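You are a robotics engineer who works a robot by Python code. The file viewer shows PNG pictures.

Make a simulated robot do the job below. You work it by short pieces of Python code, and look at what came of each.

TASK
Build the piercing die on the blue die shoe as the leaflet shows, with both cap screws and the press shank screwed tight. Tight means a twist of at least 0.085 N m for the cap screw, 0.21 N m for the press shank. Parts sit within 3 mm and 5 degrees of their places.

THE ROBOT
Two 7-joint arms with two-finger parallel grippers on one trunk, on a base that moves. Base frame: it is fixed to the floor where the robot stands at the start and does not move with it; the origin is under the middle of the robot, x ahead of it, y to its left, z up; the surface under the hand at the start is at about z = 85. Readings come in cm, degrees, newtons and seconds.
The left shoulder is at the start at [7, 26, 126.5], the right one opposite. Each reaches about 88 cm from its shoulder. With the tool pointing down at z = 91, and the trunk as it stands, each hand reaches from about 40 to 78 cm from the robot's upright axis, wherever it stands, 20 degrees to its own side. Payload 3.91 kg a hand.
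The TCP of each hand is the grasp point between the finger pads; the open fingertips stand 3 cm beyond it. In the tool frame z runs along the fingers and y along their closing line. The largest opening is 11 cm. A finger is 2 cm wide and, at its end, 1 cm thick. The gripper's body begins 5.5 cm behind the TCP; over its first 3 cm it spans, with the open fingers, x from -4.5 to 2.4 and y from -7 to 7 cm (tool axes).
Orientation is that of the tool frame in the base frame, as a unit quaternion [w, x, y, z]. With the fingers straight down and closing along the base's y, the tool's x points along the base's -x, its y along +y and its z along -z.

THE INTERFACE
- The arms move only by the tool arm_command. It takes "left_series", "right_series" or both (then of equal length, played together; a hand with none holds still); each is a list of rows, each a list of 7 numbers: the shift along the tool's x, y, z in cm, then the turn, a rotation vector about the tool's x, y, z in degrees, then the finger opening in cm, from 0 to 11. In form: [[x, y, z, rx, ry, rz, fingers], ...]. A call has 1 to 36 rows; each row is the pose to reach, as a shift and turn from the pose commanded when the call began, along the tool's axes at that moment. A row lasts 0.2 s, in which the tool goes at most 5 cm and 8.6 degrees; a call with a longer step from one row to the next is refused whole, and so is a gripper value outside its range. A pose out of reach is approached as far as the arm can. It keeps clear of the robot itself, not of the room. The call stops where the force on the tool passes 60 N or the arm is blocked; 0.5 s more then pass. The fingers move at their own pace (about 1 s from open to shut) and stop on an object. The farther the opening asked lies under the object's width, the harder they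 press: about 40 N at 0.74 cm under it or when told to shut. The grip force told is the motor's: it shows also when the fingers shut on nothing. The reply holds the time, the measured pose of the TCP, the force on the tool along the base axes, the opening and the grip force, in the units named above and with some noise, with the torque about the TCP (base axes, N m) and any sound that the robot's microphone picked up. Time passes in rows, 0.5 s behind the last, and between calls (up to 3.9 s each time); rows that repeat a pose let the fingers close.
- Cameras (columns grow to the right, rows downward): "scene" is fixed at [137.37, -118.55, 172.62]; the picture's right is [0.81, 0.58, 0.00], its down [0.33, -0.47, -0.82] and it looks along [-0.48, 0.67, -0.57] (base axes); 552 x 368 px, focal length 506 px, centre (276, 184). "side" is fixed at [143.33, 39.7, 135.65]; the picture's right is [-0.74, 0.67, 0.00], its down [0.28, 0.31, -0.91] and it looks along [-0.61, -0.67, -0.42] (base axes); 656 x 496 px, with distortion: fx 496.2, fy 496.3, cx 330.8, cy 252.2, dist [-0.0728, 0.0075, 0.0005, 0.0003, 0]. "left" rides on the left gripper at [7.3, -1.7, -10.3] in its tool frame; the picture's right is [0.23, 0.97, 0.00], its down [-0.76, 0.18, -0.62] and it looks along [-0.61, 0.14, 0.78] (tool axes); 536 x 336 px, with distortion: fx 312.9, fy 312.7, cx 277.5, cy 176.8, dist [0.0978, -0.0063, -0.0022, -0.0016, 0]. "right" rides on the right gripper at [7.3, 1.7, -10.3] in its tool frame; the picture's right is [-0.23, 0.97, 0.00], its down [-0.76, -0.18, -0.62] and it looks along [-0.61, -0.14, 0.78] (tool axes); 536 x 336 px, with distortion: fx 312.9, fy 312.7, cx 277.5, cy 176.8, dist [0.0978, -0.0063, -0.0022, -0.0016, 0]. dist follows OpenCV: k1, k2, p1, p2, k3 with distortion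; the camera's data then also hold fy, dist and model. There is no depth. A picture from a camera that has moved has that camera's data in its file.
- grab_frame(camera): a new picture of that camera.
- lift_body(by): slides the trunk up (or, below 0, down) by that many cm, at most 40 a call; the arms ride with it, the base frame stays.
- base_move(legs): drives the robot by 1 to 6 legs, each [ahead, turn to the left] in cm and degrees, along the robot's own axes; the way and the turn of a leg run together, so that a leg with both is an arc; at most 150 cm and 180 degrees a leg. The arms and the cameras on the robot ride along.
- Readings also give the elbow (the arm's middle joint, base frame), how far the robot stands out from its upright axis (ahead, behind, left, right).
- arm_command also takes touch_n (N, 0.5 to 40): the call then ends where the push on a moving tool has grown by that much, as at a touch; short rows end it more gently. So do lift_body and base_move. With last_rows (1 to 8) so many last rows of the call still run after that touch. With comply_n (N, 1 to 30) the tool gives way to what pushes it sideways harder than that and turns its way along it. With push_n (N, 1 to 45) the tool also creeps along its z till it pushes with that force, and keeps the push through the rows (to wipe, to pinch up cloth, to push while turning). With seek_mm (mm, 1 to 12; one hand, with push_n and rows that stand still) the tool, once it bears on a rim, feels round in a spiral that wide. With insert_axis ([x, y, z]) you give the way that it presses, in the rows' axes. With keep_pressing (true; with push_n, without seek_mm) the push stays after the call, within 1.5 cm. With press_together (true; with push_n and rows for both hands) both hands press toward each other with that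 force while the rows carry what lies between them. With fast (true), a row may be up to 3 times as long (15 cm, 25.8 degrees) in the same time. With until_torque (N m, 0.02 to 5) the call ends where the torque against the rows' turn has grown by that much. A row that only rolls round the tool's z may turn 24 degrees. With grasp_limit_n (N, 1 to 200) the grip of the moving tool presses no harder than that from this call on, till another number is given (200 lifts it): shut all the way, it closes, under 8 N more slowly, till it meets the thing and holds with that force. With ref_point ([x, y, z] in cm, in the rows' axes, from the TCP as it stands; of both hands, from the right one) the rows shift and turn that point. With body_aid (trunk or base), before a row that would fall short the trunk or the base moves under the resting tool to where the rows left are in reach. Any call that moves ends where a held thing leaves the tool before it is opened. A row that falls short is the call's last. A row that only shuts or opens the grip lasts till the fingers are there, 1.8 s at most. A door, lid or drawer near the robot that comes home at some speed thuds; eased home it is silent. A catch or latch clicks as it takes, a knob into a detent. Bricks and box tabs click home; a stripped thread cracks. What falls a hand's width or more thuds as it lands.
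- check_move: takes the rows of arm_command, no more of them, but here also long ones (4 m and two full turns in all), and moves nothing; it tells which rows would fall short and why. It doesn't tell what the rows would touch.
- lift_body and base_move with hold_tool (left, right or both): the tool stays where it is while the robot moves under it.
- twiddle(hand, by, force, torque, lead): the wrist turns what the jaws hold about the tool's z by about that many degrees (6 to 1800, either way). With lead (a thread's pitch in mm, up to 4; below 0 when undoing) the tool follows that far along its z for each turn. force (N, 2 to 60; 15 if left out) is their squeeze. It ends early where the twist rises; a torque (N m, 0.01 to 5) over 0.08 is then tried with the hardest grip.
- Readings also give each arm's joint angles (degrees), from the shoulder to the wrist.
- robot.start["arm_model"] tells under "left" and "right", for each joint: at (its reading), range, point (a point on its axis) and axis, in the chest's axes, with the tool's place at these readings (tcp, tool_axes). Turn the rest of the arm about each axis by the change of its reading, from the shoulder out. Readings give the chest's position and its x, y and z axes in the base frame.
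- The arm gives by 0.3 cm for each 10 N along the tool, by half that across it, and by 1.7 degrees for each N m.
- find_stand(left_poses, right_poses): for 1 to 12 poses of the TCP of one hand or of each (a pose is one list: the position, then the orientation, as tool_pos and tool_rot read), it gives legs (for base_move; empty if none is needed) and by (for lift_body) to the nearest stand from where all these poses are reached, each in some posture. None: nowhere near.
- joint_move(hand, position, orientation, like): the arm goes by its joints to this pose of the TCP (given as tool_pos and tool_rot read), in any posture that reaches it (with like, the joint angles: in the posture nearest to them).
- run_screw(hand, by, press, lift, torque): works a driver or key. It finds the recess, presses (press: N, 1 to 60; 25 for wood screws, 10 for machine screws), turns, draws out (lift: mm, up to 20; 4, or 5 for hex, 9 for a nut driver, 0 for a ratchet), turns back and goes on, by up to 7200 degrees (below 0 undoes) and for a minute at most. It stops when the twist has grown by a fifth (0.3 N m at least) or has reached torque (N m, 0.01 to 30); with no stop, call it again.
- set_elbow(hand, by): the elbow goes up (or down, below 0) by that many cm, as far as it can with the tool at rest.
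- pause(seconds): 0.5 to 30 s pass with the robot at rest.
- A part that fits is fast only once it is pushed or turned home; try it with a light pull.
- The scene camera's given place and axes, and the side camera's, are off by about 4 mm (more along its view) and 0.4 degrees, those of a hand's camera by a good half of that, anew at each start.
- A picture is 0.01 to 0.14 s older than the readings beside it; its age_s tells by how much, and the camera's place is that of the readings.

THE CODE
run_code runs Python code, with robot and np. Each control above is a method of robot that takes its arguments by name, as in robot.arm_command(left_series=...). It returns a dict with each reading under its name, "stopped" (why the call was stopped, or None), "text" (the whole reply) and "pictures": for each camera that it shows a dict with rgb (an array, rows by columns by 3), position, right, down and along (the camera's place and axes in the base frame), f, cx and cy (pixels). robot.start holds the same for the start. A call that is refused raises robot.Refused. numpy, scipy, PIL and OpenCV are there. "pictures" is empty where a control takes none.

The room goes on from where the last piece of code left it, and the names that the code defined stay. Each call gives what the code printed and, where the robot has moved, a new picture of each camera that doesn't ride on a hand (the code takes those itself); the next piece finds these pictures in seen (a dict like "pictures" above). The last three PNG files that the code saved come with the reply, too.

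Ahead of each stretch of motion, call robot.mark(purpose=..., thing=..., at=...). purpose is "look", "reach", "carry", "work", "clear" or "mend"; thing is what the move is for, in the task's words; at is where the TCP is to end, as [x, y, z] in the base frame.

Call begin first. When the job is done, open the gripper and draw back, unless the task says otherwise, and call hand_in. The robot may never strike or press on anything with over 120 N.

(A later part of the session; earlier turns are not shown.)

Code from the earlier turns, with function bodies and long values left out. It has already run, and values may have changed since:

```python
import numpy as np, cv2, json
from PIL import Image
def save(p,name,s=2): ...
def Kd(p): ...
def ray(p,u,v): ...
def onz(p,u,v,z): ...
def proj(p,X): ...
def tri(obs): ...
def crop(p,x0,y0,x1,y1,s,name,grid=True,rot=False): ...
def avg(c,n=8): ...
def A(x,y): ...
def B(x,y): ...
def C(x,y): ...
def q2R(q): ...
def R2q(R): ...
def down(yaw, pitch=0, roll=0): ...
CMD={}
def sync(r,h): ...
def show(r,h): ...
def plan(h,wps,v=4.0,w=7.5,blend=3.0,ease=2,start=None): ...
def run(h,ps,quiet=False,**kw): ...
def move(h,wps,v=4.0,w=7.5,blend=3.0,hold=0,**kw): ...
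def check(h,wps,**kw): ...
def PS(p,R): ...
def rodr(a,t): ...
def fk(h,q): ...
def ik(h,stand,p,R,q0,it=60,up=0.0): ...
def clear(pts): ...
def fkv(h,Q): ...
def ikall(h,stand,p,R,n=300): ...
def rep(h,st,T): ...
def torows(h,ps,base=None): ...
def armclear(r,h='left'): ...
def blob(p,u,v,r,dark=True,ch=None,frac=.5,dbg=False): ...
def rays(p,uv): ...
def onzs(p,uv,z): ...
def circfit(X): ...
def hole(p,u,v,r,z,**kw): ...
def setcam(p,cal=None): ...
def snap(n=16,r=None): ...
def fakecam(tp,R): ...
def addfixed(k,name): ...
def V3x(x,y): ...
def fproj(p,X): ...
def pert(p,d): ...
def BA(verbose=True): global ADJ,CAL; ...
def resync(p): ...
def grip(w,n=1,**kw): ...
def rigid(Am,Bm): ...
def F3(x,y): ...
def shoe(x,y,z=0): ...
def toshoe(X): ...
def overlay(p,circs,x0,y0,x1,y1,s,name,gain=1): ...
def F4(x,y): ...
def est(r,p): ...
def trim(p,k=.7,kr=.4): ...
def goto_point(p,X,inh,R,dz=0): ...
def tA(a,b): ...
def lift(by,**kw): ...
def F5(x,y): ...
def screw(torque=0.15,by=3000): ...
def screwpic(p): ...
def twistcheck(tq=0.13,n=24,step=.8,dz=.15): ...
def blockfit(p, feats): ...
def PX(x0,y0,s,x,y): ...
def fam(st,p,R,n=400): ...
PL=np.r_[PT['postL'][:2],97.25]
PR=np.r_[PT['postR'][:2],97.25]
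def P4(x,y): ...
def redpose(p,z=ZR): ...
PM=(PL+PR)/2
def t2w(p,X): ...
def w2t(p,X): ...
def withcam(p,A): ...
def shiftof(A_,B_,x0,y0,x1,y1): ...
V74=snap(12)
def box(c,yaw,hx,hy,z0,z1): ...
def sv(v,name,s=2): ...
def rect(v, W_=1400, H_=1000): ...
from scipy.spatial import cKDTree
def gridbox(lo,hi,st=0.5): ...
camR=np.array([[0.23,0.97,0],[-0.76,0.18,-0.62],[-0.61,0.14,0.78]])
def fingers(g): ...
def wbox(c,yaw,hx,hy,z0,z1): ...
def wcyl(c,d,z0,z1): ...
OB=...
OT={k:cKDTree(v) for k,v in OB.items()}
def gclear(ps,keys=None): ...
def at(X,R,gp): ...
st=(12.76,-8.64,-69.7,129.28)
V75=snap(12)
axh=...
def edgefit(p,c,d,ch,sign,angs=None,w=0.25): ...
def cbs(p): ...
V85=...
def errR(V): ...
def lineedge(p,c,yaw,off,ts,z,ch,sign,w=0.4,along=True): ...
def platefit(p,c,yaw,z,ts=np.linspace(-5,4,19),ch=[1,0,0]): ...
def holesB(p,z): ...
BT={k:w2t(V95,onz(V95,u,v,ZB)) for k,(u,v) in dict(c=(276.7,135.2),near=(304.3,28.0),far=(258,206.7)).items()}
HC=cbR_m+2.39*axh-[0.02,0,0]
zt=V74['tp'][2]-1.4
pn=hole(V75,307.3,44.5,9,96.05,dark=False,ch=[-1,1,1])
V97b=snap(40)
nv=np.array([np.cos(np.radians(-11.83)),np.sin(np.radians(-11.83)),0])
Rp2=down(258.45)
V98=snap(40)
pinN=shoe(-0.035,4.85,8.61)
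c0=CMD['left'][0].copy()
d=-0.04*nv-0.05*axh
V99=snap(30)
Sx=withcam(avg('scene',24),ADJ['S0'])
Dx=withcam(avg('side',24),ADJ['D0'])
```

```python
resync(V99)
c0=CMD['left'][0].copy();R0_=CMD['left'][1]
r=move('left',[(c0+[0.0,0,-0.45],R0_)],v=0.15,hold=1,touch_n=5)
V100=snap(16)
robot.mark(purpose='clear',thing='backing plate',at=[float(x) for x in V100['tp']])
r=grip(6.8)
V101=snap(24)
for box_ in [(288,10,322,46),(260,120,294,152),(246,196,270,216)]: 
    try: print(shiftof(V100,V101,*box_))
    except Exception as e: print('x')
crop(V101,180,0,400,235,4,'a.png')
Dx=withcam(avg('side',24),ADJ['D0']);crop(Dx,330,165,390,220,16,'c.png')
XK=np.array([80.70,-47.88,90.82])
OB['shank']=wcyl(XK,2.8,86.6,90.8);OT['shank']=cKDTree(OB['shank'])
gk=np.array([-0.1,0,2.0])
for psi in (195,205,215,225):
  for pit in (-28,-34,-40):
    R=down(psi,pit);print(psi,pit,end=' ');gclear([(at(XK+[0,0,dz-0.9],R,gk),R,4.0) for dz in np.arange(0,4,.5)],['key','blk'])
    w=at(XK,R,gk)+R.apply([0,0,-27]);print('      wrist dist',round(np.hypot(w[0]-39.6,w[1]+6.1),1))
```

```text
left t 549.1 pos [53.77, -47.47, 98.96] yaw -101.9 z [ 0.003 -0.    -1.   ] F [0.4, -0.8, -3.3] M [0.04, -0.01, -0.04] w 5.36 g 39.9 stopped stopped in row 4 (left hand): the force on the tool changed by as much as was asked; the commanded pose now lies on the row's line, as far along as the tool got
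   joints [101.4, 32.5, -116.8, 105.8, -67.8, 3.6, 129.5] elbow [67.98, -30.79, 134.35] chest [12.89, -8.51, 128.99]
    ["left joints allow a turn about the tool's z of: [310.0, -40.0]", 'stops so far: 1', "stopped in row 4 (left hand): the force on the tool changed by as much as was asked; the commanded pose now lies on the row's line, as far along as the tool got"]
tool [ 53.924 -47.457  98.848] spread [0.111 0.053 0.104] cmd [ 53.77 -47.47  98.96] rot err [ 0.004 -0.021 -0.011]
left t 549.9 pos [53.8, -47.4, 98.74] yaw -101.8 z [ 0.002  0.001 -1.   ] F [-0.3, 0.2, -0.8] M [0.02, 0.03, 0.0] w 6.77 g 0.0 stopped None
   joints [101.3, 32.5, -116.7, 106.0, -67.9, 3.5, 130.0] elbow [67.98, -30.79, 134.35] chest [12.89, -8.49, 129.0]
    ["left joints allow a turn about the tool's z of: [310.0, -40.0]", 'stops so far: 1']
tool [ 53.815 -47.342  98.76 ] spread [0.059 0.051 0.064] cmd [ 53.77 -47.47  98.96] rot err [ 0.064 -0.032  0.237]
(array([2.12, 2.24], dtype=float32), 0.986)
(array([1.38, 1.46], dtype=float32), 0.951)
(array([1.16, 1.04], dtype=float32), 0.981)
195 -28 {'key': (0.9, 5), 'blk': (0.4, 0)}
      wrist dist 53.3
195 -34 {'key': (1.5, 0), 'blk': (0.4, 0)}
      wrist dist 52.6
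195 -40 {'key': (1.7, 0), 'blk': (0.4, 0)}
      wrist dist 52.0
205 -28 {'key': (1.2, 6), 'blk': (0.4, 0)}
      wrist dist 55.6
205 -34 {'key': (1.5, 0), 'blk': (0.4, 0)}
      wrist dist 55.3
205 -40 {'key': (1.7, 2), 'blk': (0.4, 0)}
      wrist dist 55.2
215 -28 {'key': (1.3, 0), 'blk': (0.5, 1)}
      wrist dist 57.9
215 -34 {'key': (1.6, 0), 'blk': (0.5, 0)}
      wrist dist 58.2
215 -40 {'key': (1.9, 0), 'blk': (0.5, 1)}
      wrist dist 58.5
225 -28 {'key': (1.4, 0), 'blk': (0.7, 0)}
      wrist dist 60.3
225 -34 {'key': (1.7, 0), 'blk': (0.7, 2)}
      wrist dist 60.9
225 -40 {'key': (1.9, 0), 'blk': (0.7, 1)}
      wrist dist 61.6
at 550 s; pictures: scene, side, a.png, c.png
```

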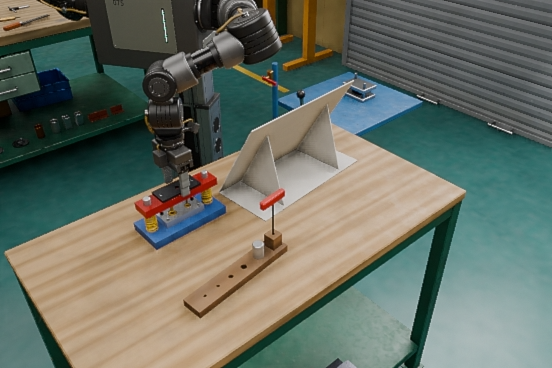

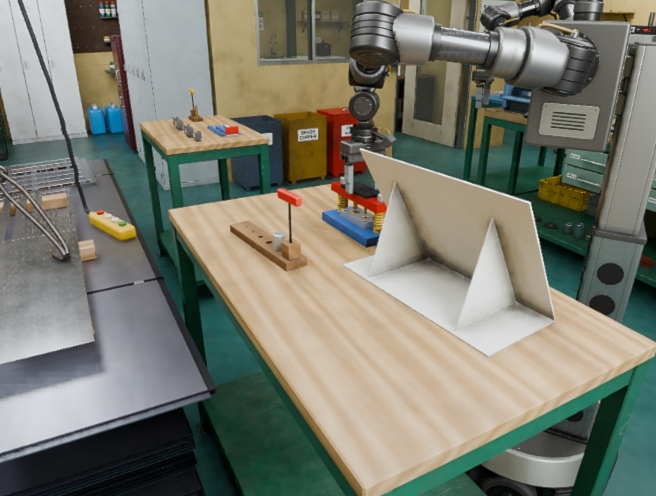

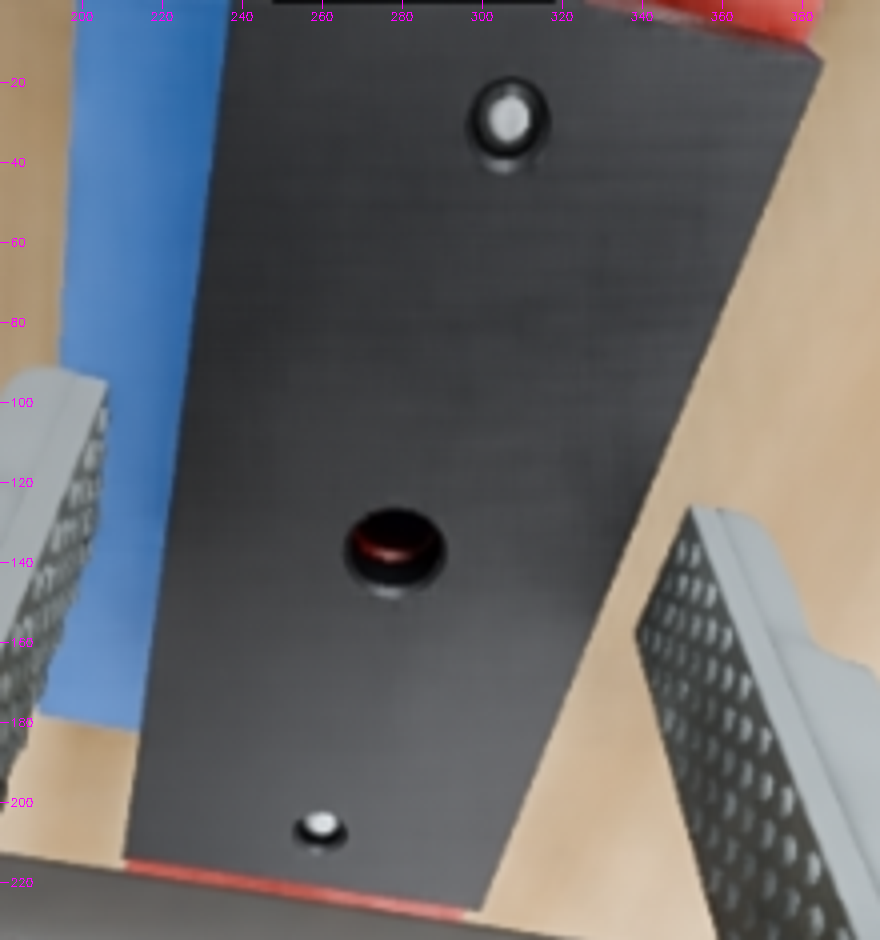

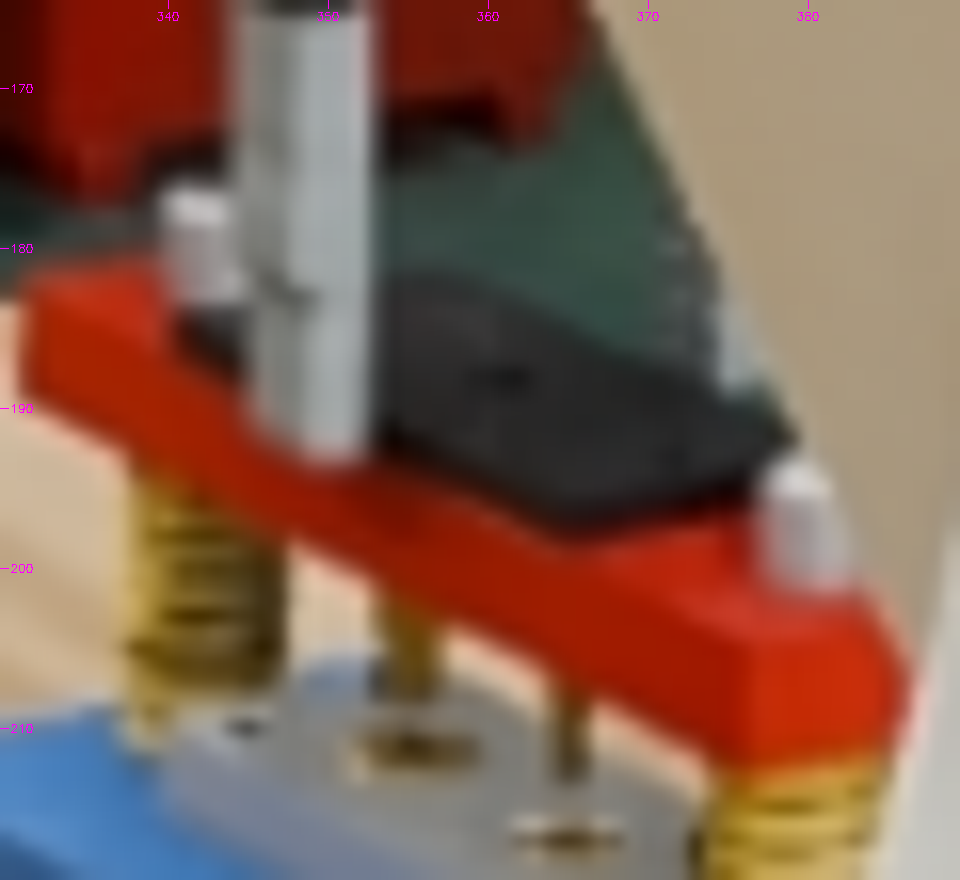

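```python
print(onz(V85,149,34,86.6),onz(V85,126.5,80.5,86.6),onz(V85,128,15,90.5),onz(V85,101,74,90.5))
def drawbox(p,A,pts8,im,x0,y0,s,col):
    q=fproj(A,p['tR'].apply(pts8)+p['tp'])
    for i in range(8):
        for b in (1,2,4):
            if not i&b: cv2.line(im,tuple(((q[i]-[x0,y0]+.5)*s).astype(int).tolist()),tuple(((q[i|b]-[x0,y0]+.5)*s).astype(int).tolist()),col,1)
def c8(lo,hi): return np.array([[(hi if i&1 else lo)[0],(hi if i&2 else lo)[1],(hi if i&4 else lo)[2]] for i in range(8)],float)
def showmodel(p,A,x0,y0,x1,y1,s,name,gain=1.6):
    im=np.array(Image.fromarray(np.clip(np.asarray(A['rgb'],float)*gain,0,255).astype(np.uint8)[y0:y1,x0:x1]).resize(((x1-x0)*s,(y1-y0)*s),Image.BICUBIC))
    drawbox(p,A,c8([-4.5,-7,-8.5],[2.4,7,-5.5]),im,x0,y0,s,(0,255,0));drawbox(p,A,c8([-4.5,-6,-12],[3.2,6,-8.5]),im,x0,y0,s,(0,255,255))
    drawbox(p,A,c8([-2.3,-2.3,-3.5],[2.3,2.3,.3])@camR+[7.3,-1.7,-10.3],im,x0,y0,s,(255,255,0))
    Image.fromarray(im).save(name)
Sx=withcam(avg('scene',24),ADJ['S0'])
showmodel(V101,Dx,325,95,410,175,11,'a.png');showmodel(V101,Sx,140,105,215,185,11,'b.png')
```

```text
[ 82.687 -44.198  86.6  ] [ 79.577 -43.828  86.6  ] [ 82.674 -44.314  90.5  ] [ 79.541 -43.97   90.5  ]
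at 550 s; pictures: a.png, b.png
```

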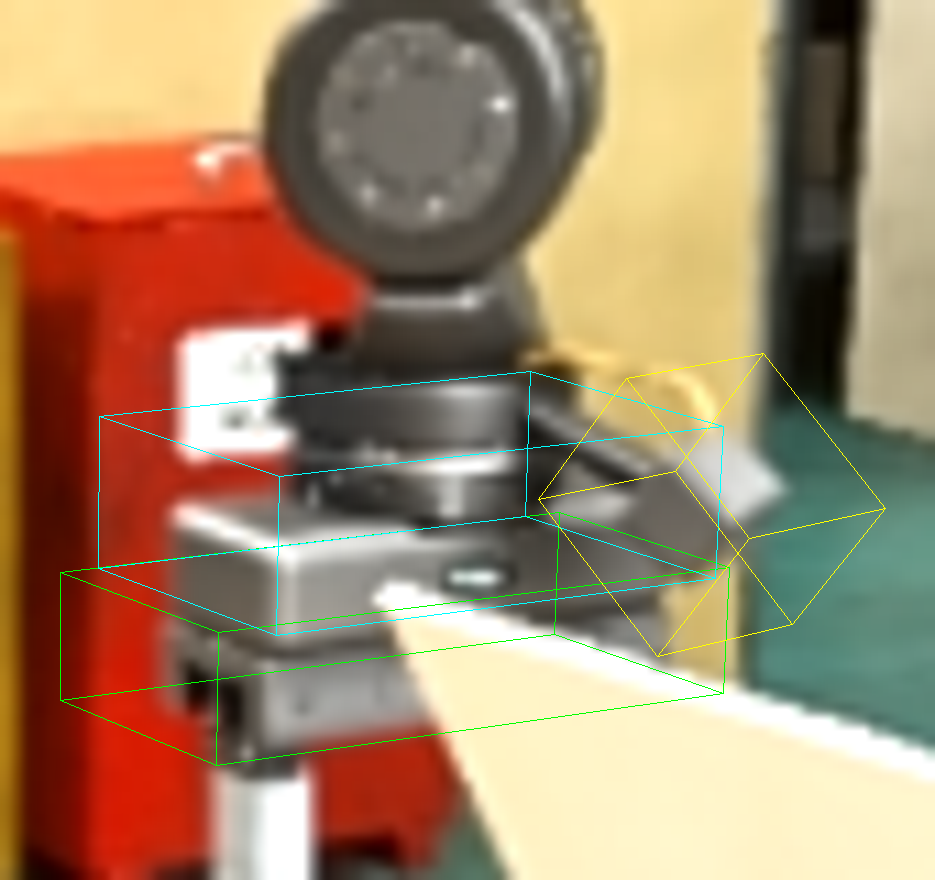

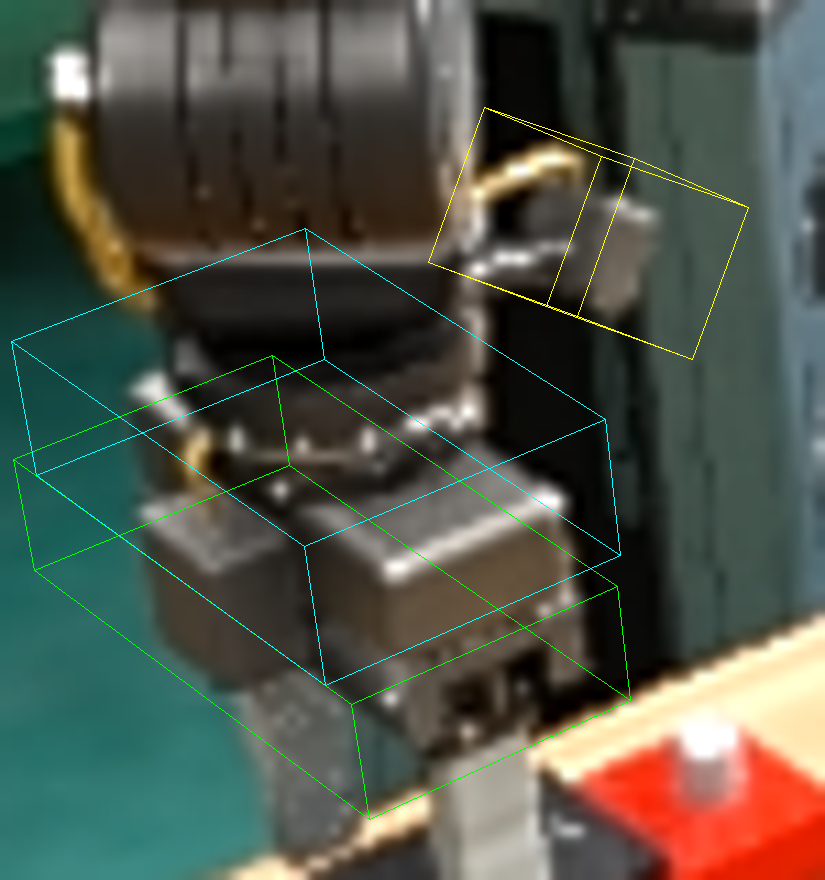

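```python
RK=down(205,-34);gk=np.array([-0.1,0,2.0])
OB['blk']=wbox([81.28,-42.57],83.5,1.58,1.58,86.6,90.5);OT['blk']=cKDTree(OB['blk'])
OB['holder']=np.vstack([wbox(PM,78.17,11,2.68,93.4,95.5),wbox(PM,78.17,5.9,2.68,95.5,96.25)]);OT['holder']=cKDTree(OB['holder'])
GK=at(XK-[0,0,.9],RK,gk);pre=GK+[0,0,2.8];print(GK)
c0=CMD['left'][0].copy()
wps=[(c0+[0,0,3.2],down(256),6.8),([64,-51,102],down(228,-18),5.0),(pre+[-4.5,-2,3],down(207,-33),3.8),(pre+[-1,-0.4,1],RK,3.8)]
ps=plan('left',wps,v=3,w=7,blend=3)
ps+=plan('left',[(pre,RK,3.8)],v=0.8,ease=1,start=ps[-1]);ps+=[ps[-1]]*2
print(len(ps));gclear(ps)
print(fam(st,GK,RK))
c=robot.check_move(left_series=torows('left',ps+[(GK,RK,3.8)]));print(c['text'])
if 'every row' in c['text']:
    robot.mark(purpose='reach',thing='press shank',at=[float(x) for x in GK])
    r=run('left',ps)
    print(armclear(r))
    V102=snap(16)
    eK=edgefit(V102,XK-[0,0,.25],2.8,[-1,0,1],-1,None,0.2);print(eK)
    overlay(V102,[(XK-[0,0,.25],2.8)],130,0,430,230,4,'a.png')
    Sx=withcam(avg('scene',16),ADJ['S0']);Dx=withcam(avg('side',16),ADJ['D0'])
    crop(Sx,205,160,300,270,8,'b.png');crop(Dx,245,150,335,265,8,'c.png')
```

```text
[ 79.762 -48.318  91.634]
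19
{'key': (1.9, 18), 'blk': (1.6, 18), 'leaf': (9.5, 3), 'posts': (6.5, 3), 'holder': (1.1, 0), 'shank': (0.7, 16)}
[([91, 21, -145, 57, -68, 5, 45], 14, [63, -36, 128]), ([83, 27, -114, 49, -82, -17, 31], 11, [65, -34, 124])]
every row is in reach
left t 553.8 pos [79.79, -47.97, 94.41] yaw -154.7 z [ 0.507  0.239 -0.828] F [0.6, 0.4, 1.4] M [-0.04, -0.02, 0.02] w 3.78 g 0.0 stopped None
   joints [94.0, 23.7, -139.2, 59.6, -73.1, 1.3, 43.1] elbow [64.3, -34.85, 129.22] chest [12.87, -8.5, 128.95]
    ["left joints allow a turn about the tool's z of: [210.0, -130.0]", 'stops so far: 1']
15.80321634042195
tool [ 79.875 -48.065  94.302] spread [0.061 0.096 0.092] cmd [ 79.762 -48.318  94.434] rot err [ 0.004 -0.076  0.285]
(array([ 80.65 , -47.815,  90.57 ]), np.float64(2.82), 0.009)
at 554 s; pictures: scene, side, a.png, b.png, c.png
```

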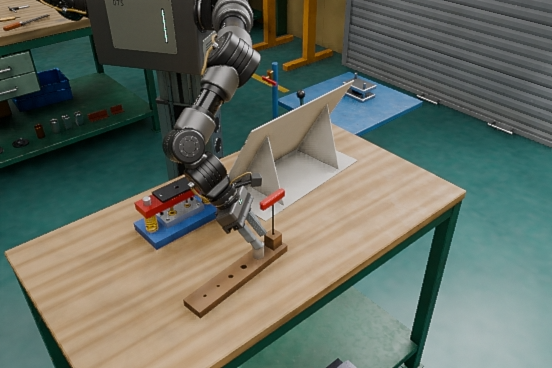

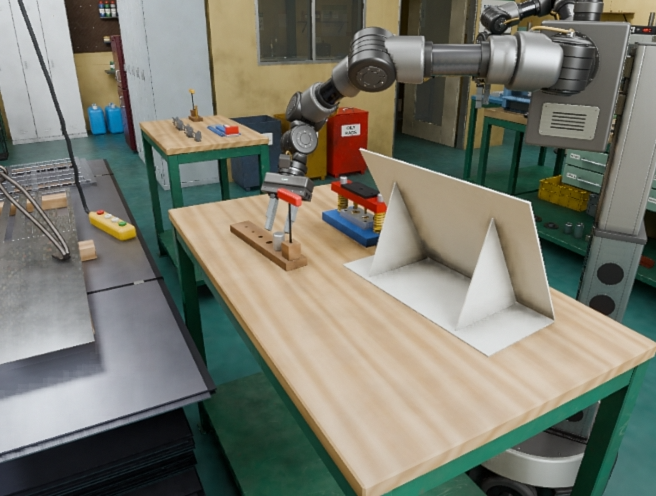

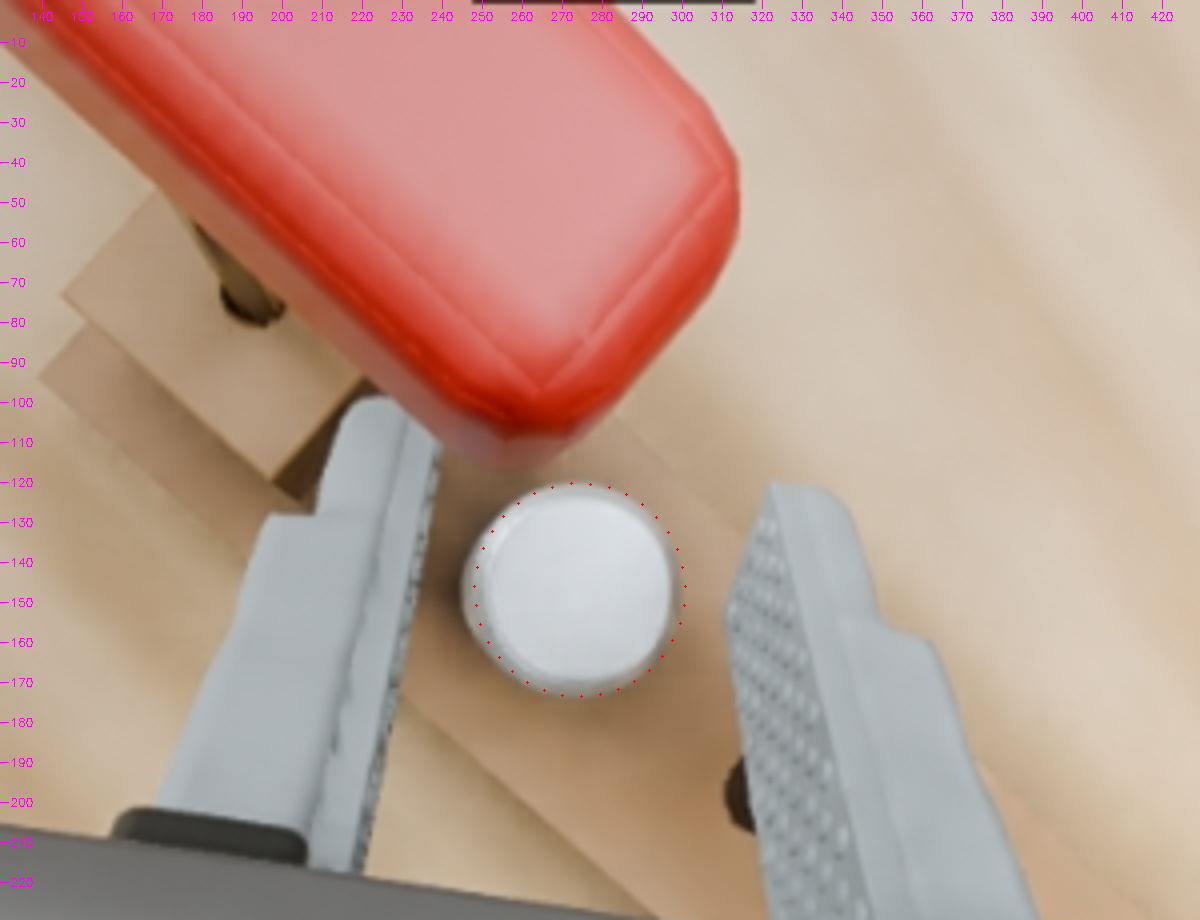

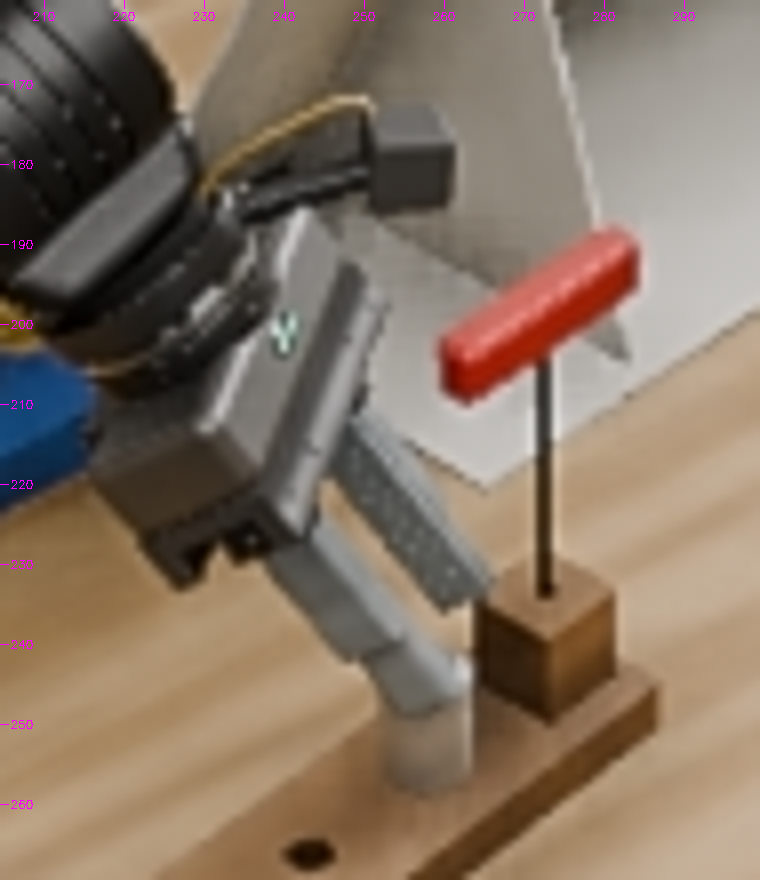

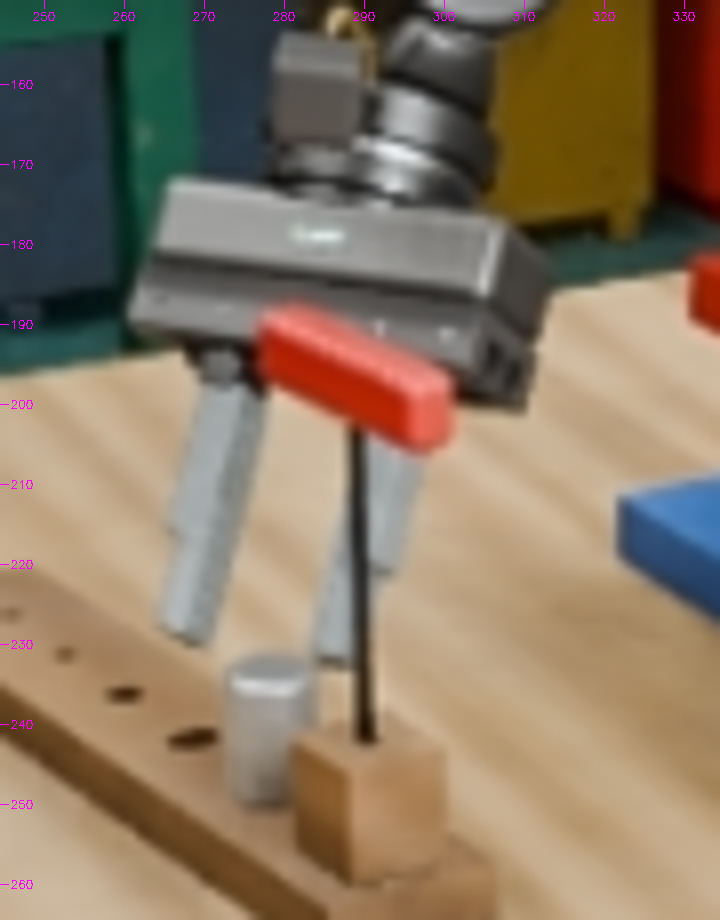

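```python
XK=np.array([80.66,-47.83,90.82])
trim(V102,0.5,0.4)
GK=at(XK-[0,0,.95],RK,gk)
r=move('left',[(GK,RK,3.8)],v=0.7,hold=2,touch_n=3)
V103=snap(16)
eK2=edgefit(V103,XK-[0,0,.25],2.8,[-1,0,1],-1,None,0.2);q=w2t(V103,eK2[0]-[0,0,.7]);print(eK2,q)
if not r['stopped'] and abs(q[1])<0.13:
    r=grip(2.0)
    V104=snap(16)
    eK3=edgefit(V104,eK2[0],2.8,[-1,0,1],-1,np.r_[-25:75:6,155:255:6],0.2);print(eK3)
    headK=w2t(V104,eK3[0]+[0,0,.25]);print(headK)
    crop(V104,180,70,380,220,5,'a.png')
    if r['left_grip_force']>12 and r['left_width']>2.4:
        robot.mark(purpose='carry',thing='press shank',at=[float(x) for x in at(HC+[0,0,5.6],RK,headK)])
        c0=CMD['left'][0].copy()
        r=move('left',[(c0+[0,0,3.0],RK)],v=0.8,hold=0)
        V105=snap(16)
        Sx=withcam(avg('scene',24),ADJ['S0']);Dx=withcam(avg('side',24),ADJ['D0'])
        X=t2w(V105,headK);cs=[(X-[0,0,d],w_) for d,w_ in ((4.2,2.8),(5.4,1.0))]
        overlay(Sx,cs,230,215,290,270,16,'b.png');overlay(Dx,cs,252,205,307,260,16,'c.png')
else:
    crop(V103,180,70,380,220,5,'a.png')
```

```text
left t 555.7 pos [79.76, -48.25, 91.54] yaw -154.7 z [ 0.506  0.241 -0.828] F [0.3, 0.4, -0.3] M [0.04, 0.0, -0.04] w 3.78 g 0.0 stopped None
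   joints [88.8, 23.4, -134.4, 54.2, -73.7, -2.1, 40.3] elbow [64.42, -34.94, 126.08] chest [12.73, -8.49, 129.15]
    ["left joints allow a turn about the tool's z of: [210.0, -140.0]", 'stops so far: 1']
tool [ 79.695 -48.215  91.519] spread [0.047 0.027 0.109] cmd [ 79.722 -48.268  91.584] rot err [ 0.029 -0.047  0.286]
(array([ 80.605, -47.857,  90.57 ]), np.float64(2.822), 0.006) [-0.116  0.065  1.913]
left t 556.9 pos [79.75, -48.27, 91.53] yaw -154.7 z [ 0.506  0.241 -0.828] F [-0.3, -0.3, 0.3] M [0.02, 0.02, 0.01] w 2.68 g 39.8 stopped None
   joints [88.7, 23.3, -134.5, 54.0, -73.7, -2.0, 40.2] elbow [64.39, -35.14, 126.06] chest [12.73, -8.49, 129.15]
    ["left joints allow a turn about the tool's z of: [210.0, -140.0]", 'stops so far: 1']
tool [ 79.695 -48.222  91.493] spread [0.039 0.049 0.093] cmd [ 79.722 -48.268  91.584] rot err [ 0.089 -0.053  0.28 ]
(array([ 80.589, -47.791,  90.57 ]), np.float64(2.812), 0.006)
[ 0.445 -0.007  1.114]
left t 558.6 pos [79.69, -48.14, 94.61] yaw -154.6 z [ 0.504  0.241 -0.829] F [0.5, -0.8, -2.4] M [-0.01, 0.01, 0.04] w 2.67 g 39.5 stopped None
   joints [92.6, 25.1, -133.3, 58.5, -76.7, -2.6, 40.8] elbow [65.11, -34.26, 128.69] chest [12.76, -8.51, 129.15]
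    ["left joints allow a turn about the tool's z of: [220.0, -130.0]", 'stops so far: 1']
tool [ 79.656 -48.143  94.642] spread [0.024 0.072 0.04 ] cmd [ 79.722 -48.268  94.584] rot err [ 0.019 -0.003  0.327]
at 559 s; pictures: scene, side, a.png, b.png, c.png
```

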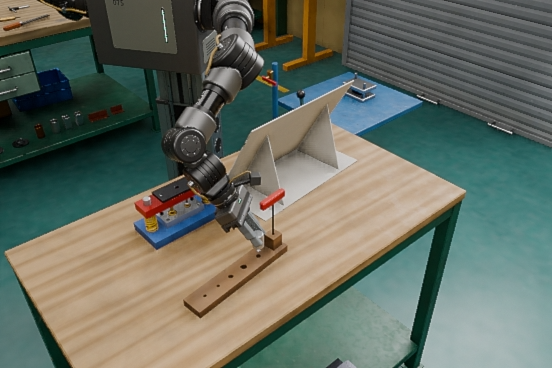

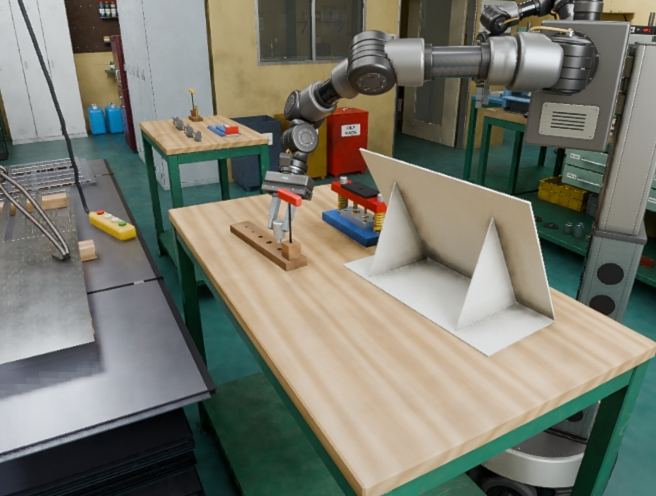

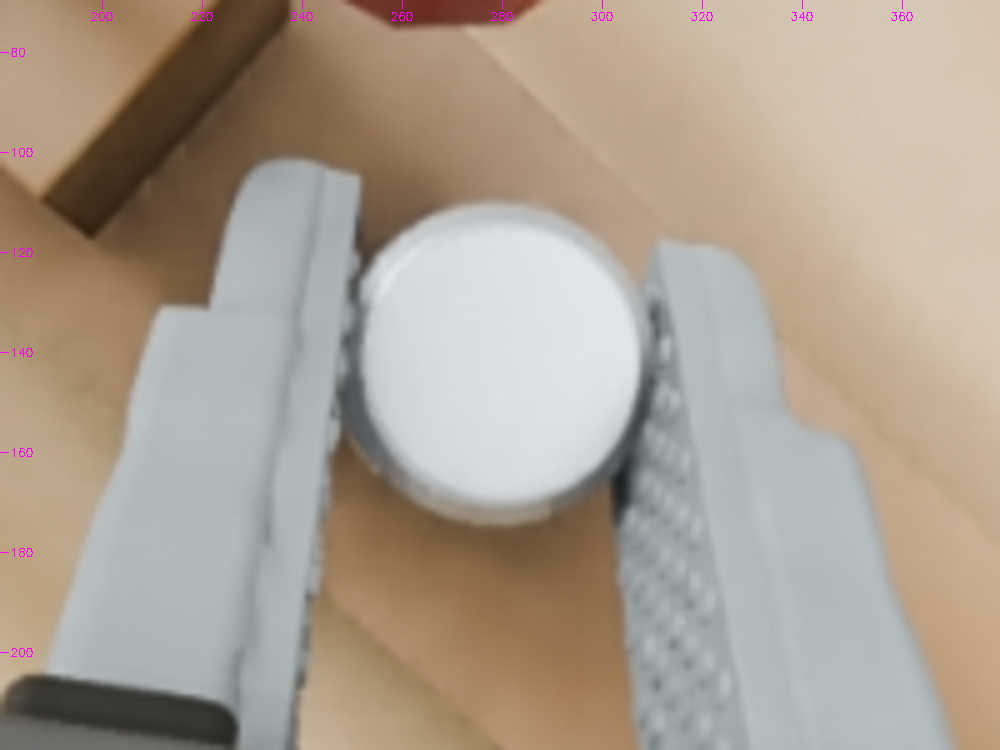

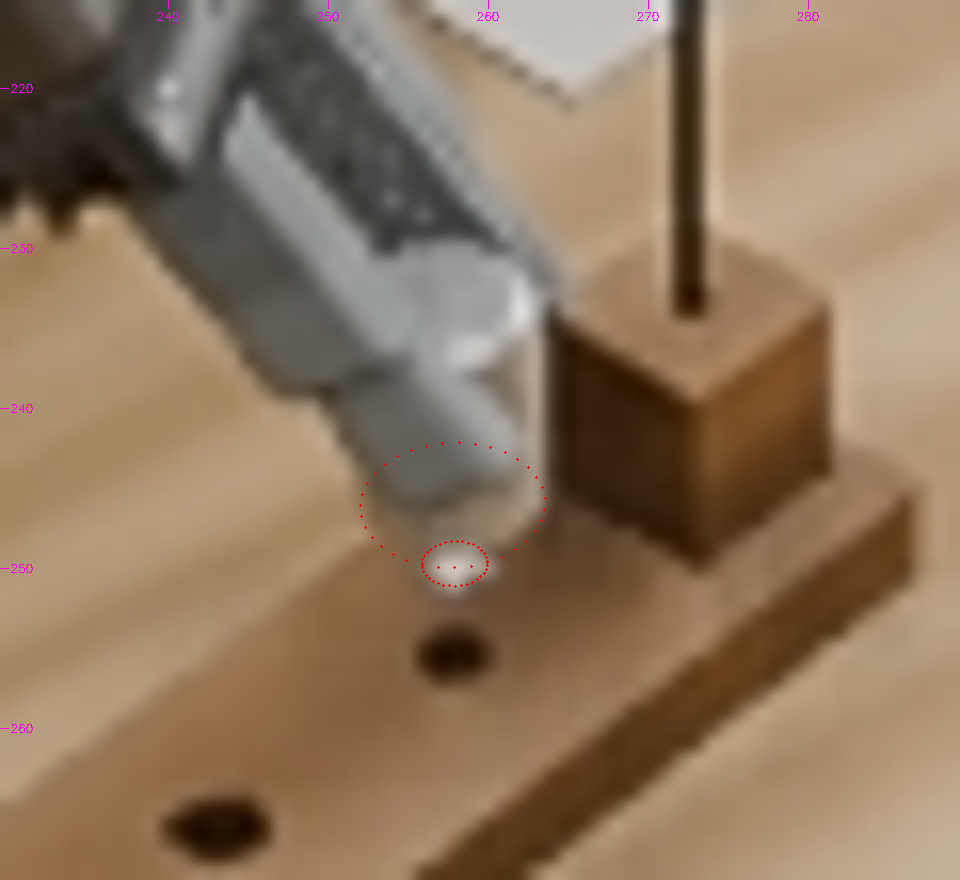

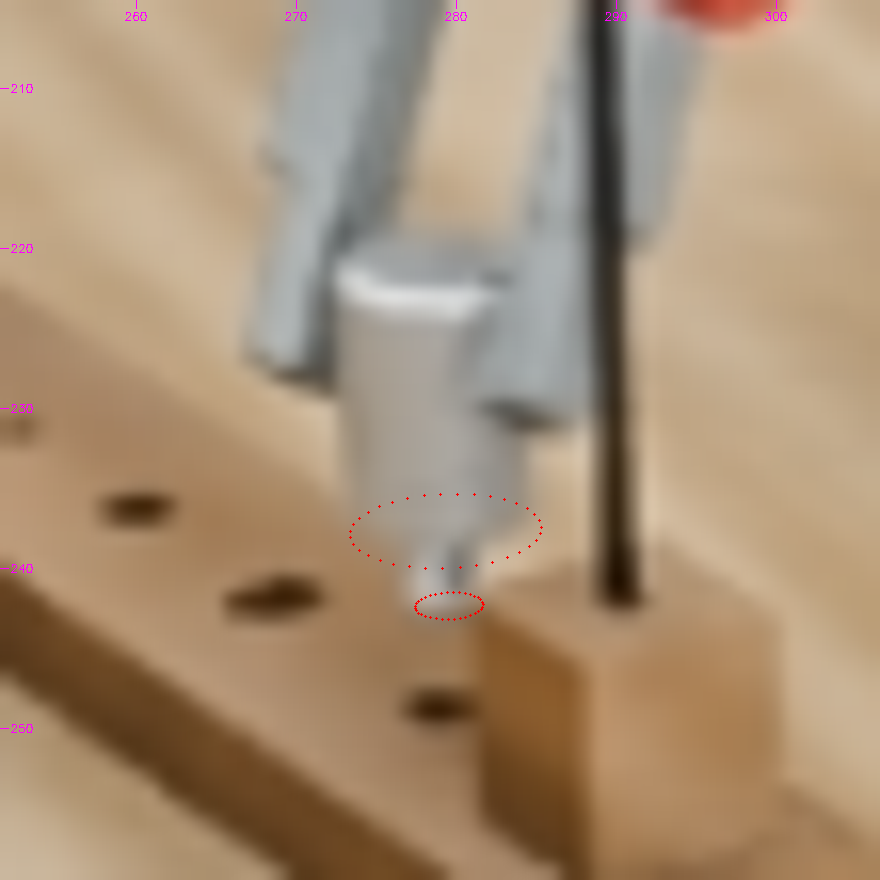

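```python
ZP=96.25
HC2=np.r_[53.93,-47.53,ZP]
c0=CMD['left'][0].copy()
tg=at(HC2+[0.06,-0.05,5.4+0.6],RK,headK);print(tg)
wps=[(c0+[-4,-1.5,3.5],RK),([62,-49.5,tg[2]+2.2],RK),(tg+[0,0,1.6],RK)]
ps=plan('left',wps,v=3,blend=4)
ps+=plan('left',[(tg,RK)],v=0.8,ease=1,start=ps[-1]);ps+=[ps[-1]]*2
gclear(ps,['key','leaf','posts','holder'])
c=robot.check_move(left_series=torows('left',ps));print(c['text'])
if 'every row' in c['text']:
    r=run('left',ps)
    V106=snap(20)
    hd=t2w(V106,headK);print(hd,toshoe(hd))
    overlay(V106,[(HC2,1.14),(HC2+4.77*axh,.66),(HC2-4.77*axh,.66),(PL,1.6),(PR,1.9)],110,20,450,230,3,'a.png')
    Sx=withcam(avg('scene',24),ADJ['S0']);Dx=withcam(avg('side',24),ADJ['D0'])
    cs=[(hd-[0,0,5.4],1.0),(HC2,1.14)]
    overlay(Sx,cs,148,150,208,205,16,'b.png');overlay(Dx,cs,335,150,390,205,16,'c.png',gain=1.5)
```

```text
[ 53.094 -48.006 102.924]
{'key': (3.1, 0), 'leaf': (10.3, 4), 'posts': (6.6, 16), 'holder': (3.5, 14)}
every row is in reach
left t 562.0 pos [53.13, -48.14, 102.89] yaw -154.6 z [ 0.504  0.241 -0.829] F [-0.4, -0.1, -2.2] M [-0.03, 0.04, -0.02] w 2.67 g 39.2 stopped None
   joints [111.8, 0.9, -138.7, 97.4, -75.6, 18.5, 88.2] elbow [50.79, -40.37, 140.91] chest [12.82, -8.53, 128.96]
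    ["left joints allow a turn about the tool's z of: [260.0, -80.0]", 'stops so far: 1']
tool [ 53.137 -48.088 102.841] spread [0.022 0.072 0.048] cmd [ 53.094 -48.006 102.924] rot err [0.054 0.009 0.328]
[ 54.03  -47.656 102.166] [[ 0.121 -0.063 14.726]]
at 562 s; pictures: scene, side, a.png, b.png, c.png
```

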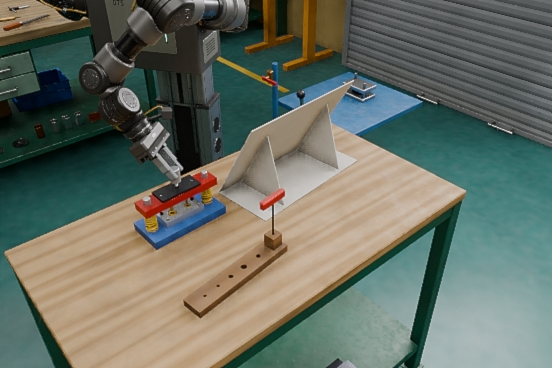

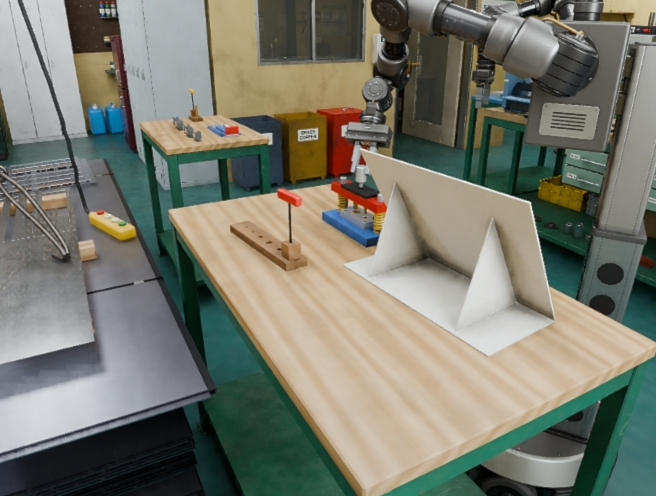

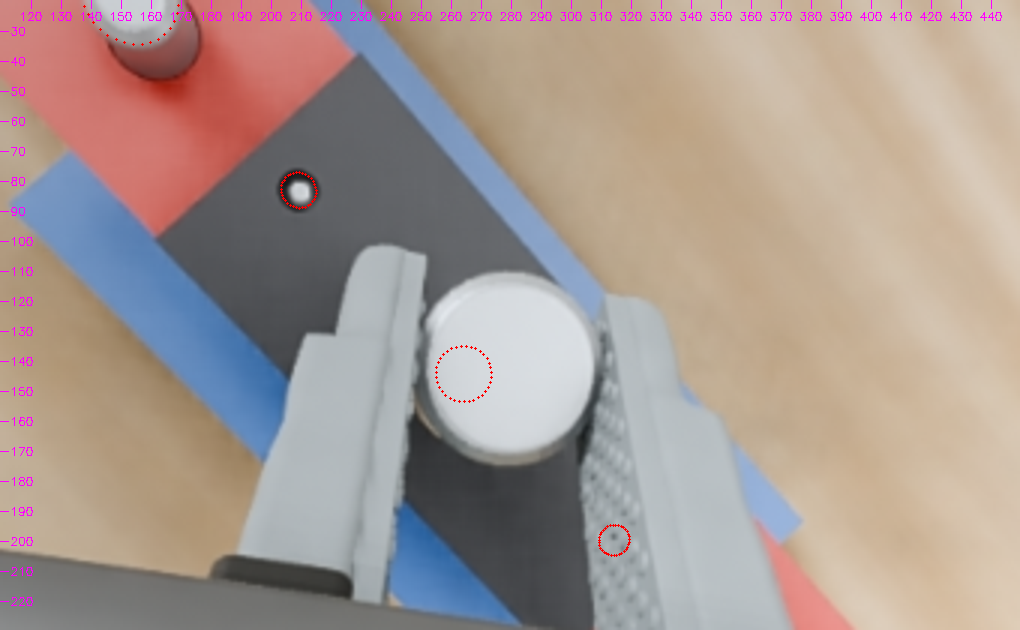

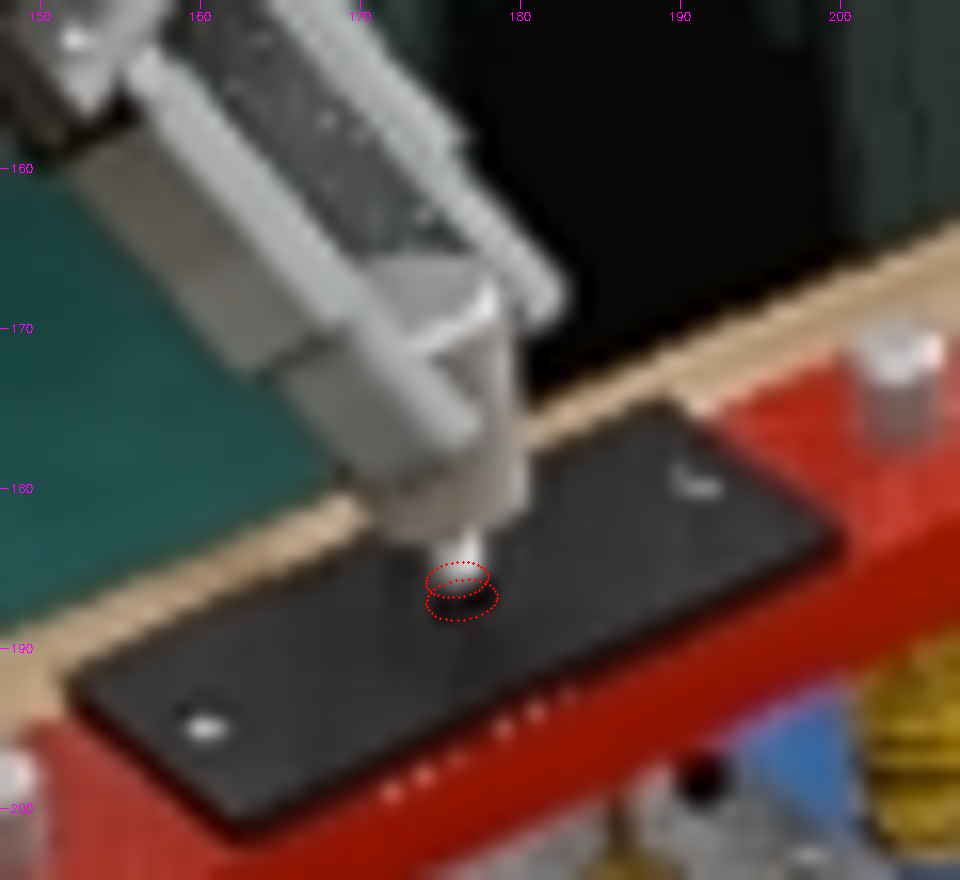

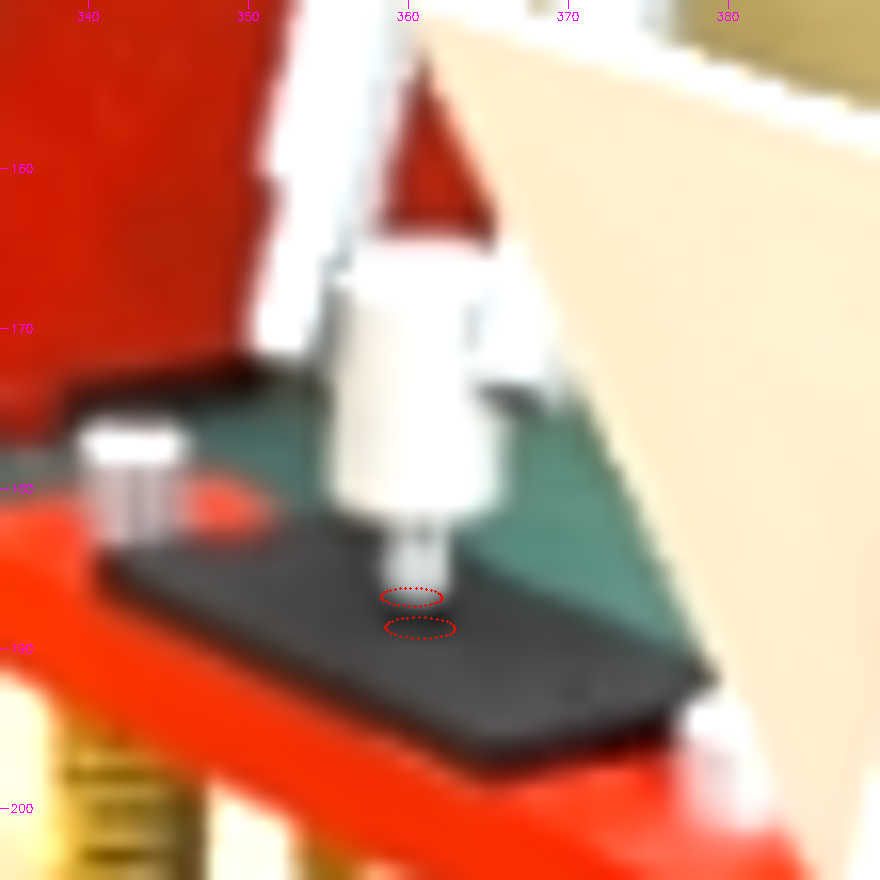

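```python
def errK(V):
    hd=t2w(V,headK);e=edgefit(V,HC2+4.77*axh,.78,[1,1,1],1,None,0.14);return e[0]-4.77*axh-hd,hd,e
err,hd,e=errK(V106);print(err,e)
pp=hole(V106,*proj(V106,HC2+4.77*axh)[0],3.3,96.15,dark=False);print(pp[1]-4.77*axh)
print(edgefit(V106,hd-[0,0,.25],2.8,[1,1,1],-1,np.r_[-10:50:6,190:250:6],0.15))
c0=CMD['left'][0].copy()
dxy=0.7*err[:2]
r=move('left',[(c0+[*dxy,-0.4],RK)],v=0.25,hold=2,touch_n=4)
V107=snap(20);err,hd,e=errK(V107);print(err,hd,e)
if np.hypot(*err[:2])<0.13 and not r['stopped']:
    c0=CMD['left'][0].copy();dxy=0.6*err[:2]
    r=move('left',[(c0+[*dxy,-0.12],RK),(c0+[*dxy,-1.5],RK)],v=0.2,blend=0.1,hold=1,touch_n=5)
    V108=snap(20);err,hd,e=errK(V108);print(err,hd,e)
Sx=withcam(avg('scene',24),ADJ['S0']);Dx=withcam(avg('side',24),ADJ['D0'])
cs=[(hd-[0,0,3.95],2.8),(HC2,1.14)]
overlay(Sx,cs,148,150,208,205,16,'b.png');overlay(Dx,cs,335,150,390,205,16,'c.png',gain=1.1)
```

```text
[-0.111  0.124 -5.916] (array([ 54.897, -42.864,  96.25 ]), np.float64(0.793), 0.004)
[ 53.931 -47.553  96.15 ]
(array([ 54.02 , -47.663, 101.916]), np.float64(2.809), 0.007)
left t 563.4 pos [53.09, -48.02, 102.62] yaw -154.6 z [ 0.504  0.241 -0.829] F [-0.5, 0.5, -1.5] M [0.0, 0.03, 0.0] w 2.67 g 39.4 stopped None
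   joints [111.4, 0.9, -138.7, 97.6, -75.5, 18.0, 88.6] elbow [50.65, -40.46, 140.52] chest [12.84, -8.55, 128.96]
    ["left joints allow a turn about the tool's z of: [260.0, -80.0]", 'stops so far: 1']
tool [ 53.102 -47.994 102.491] spread [0.02  0.073 0.104] cmd [ 53.016 -47.919 102.524] rot err [ 0.037 -0.008  0.309]
[-0.029  0.01  -5.567] [ 53.996 -47.562 101.817] (array([ 54.945, -42.883,  96.25 ]), np.float64(0.792), 0.005)
left t 565.6 pos [52.98, -47.82, 101.44] yaw -154.6 z [ 0.506  0.241 -0.828] F [0.6, -0.3, -2.7] M [-0.03, -0.01, 0.0] w 2.67 g 39.1 stopped stopped in row 9 (left hand): the force on the tool changed by as much as was asked; the commanded pose now lies on the row's line, as far along as the tool got
   joints [110.1, 0.8, -138.9, 96.9, -75.3, 17.2, 88.8] elbow [50.92, -40.77, 139.81] chest [12.84, -8.55, 128.95]
    ["left joints allow a turn about the tool's z of: [260.0, -80.0]", 'stops so far: 1', "stopped in row 9 (left hand): the force on the tool changed by as much as was asked; the commanded pose now lies on the row's line, as far along as the tool got"]
tool [ 52.986 -47.873 101.427] spread [0.083 0.038 0.063] cmd [ 52.98 -47.82 101.44] rot err [-0.035  0.053 -0.061]
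[-0.049  0.002 -4.503] [ 53.88  -47.441 100.753] (array([ 54.809, -42.771,  96.25 ]), np.float64(0.788), 0.007)
at 566 s; pictures: scene, side, b.png, c.png
```

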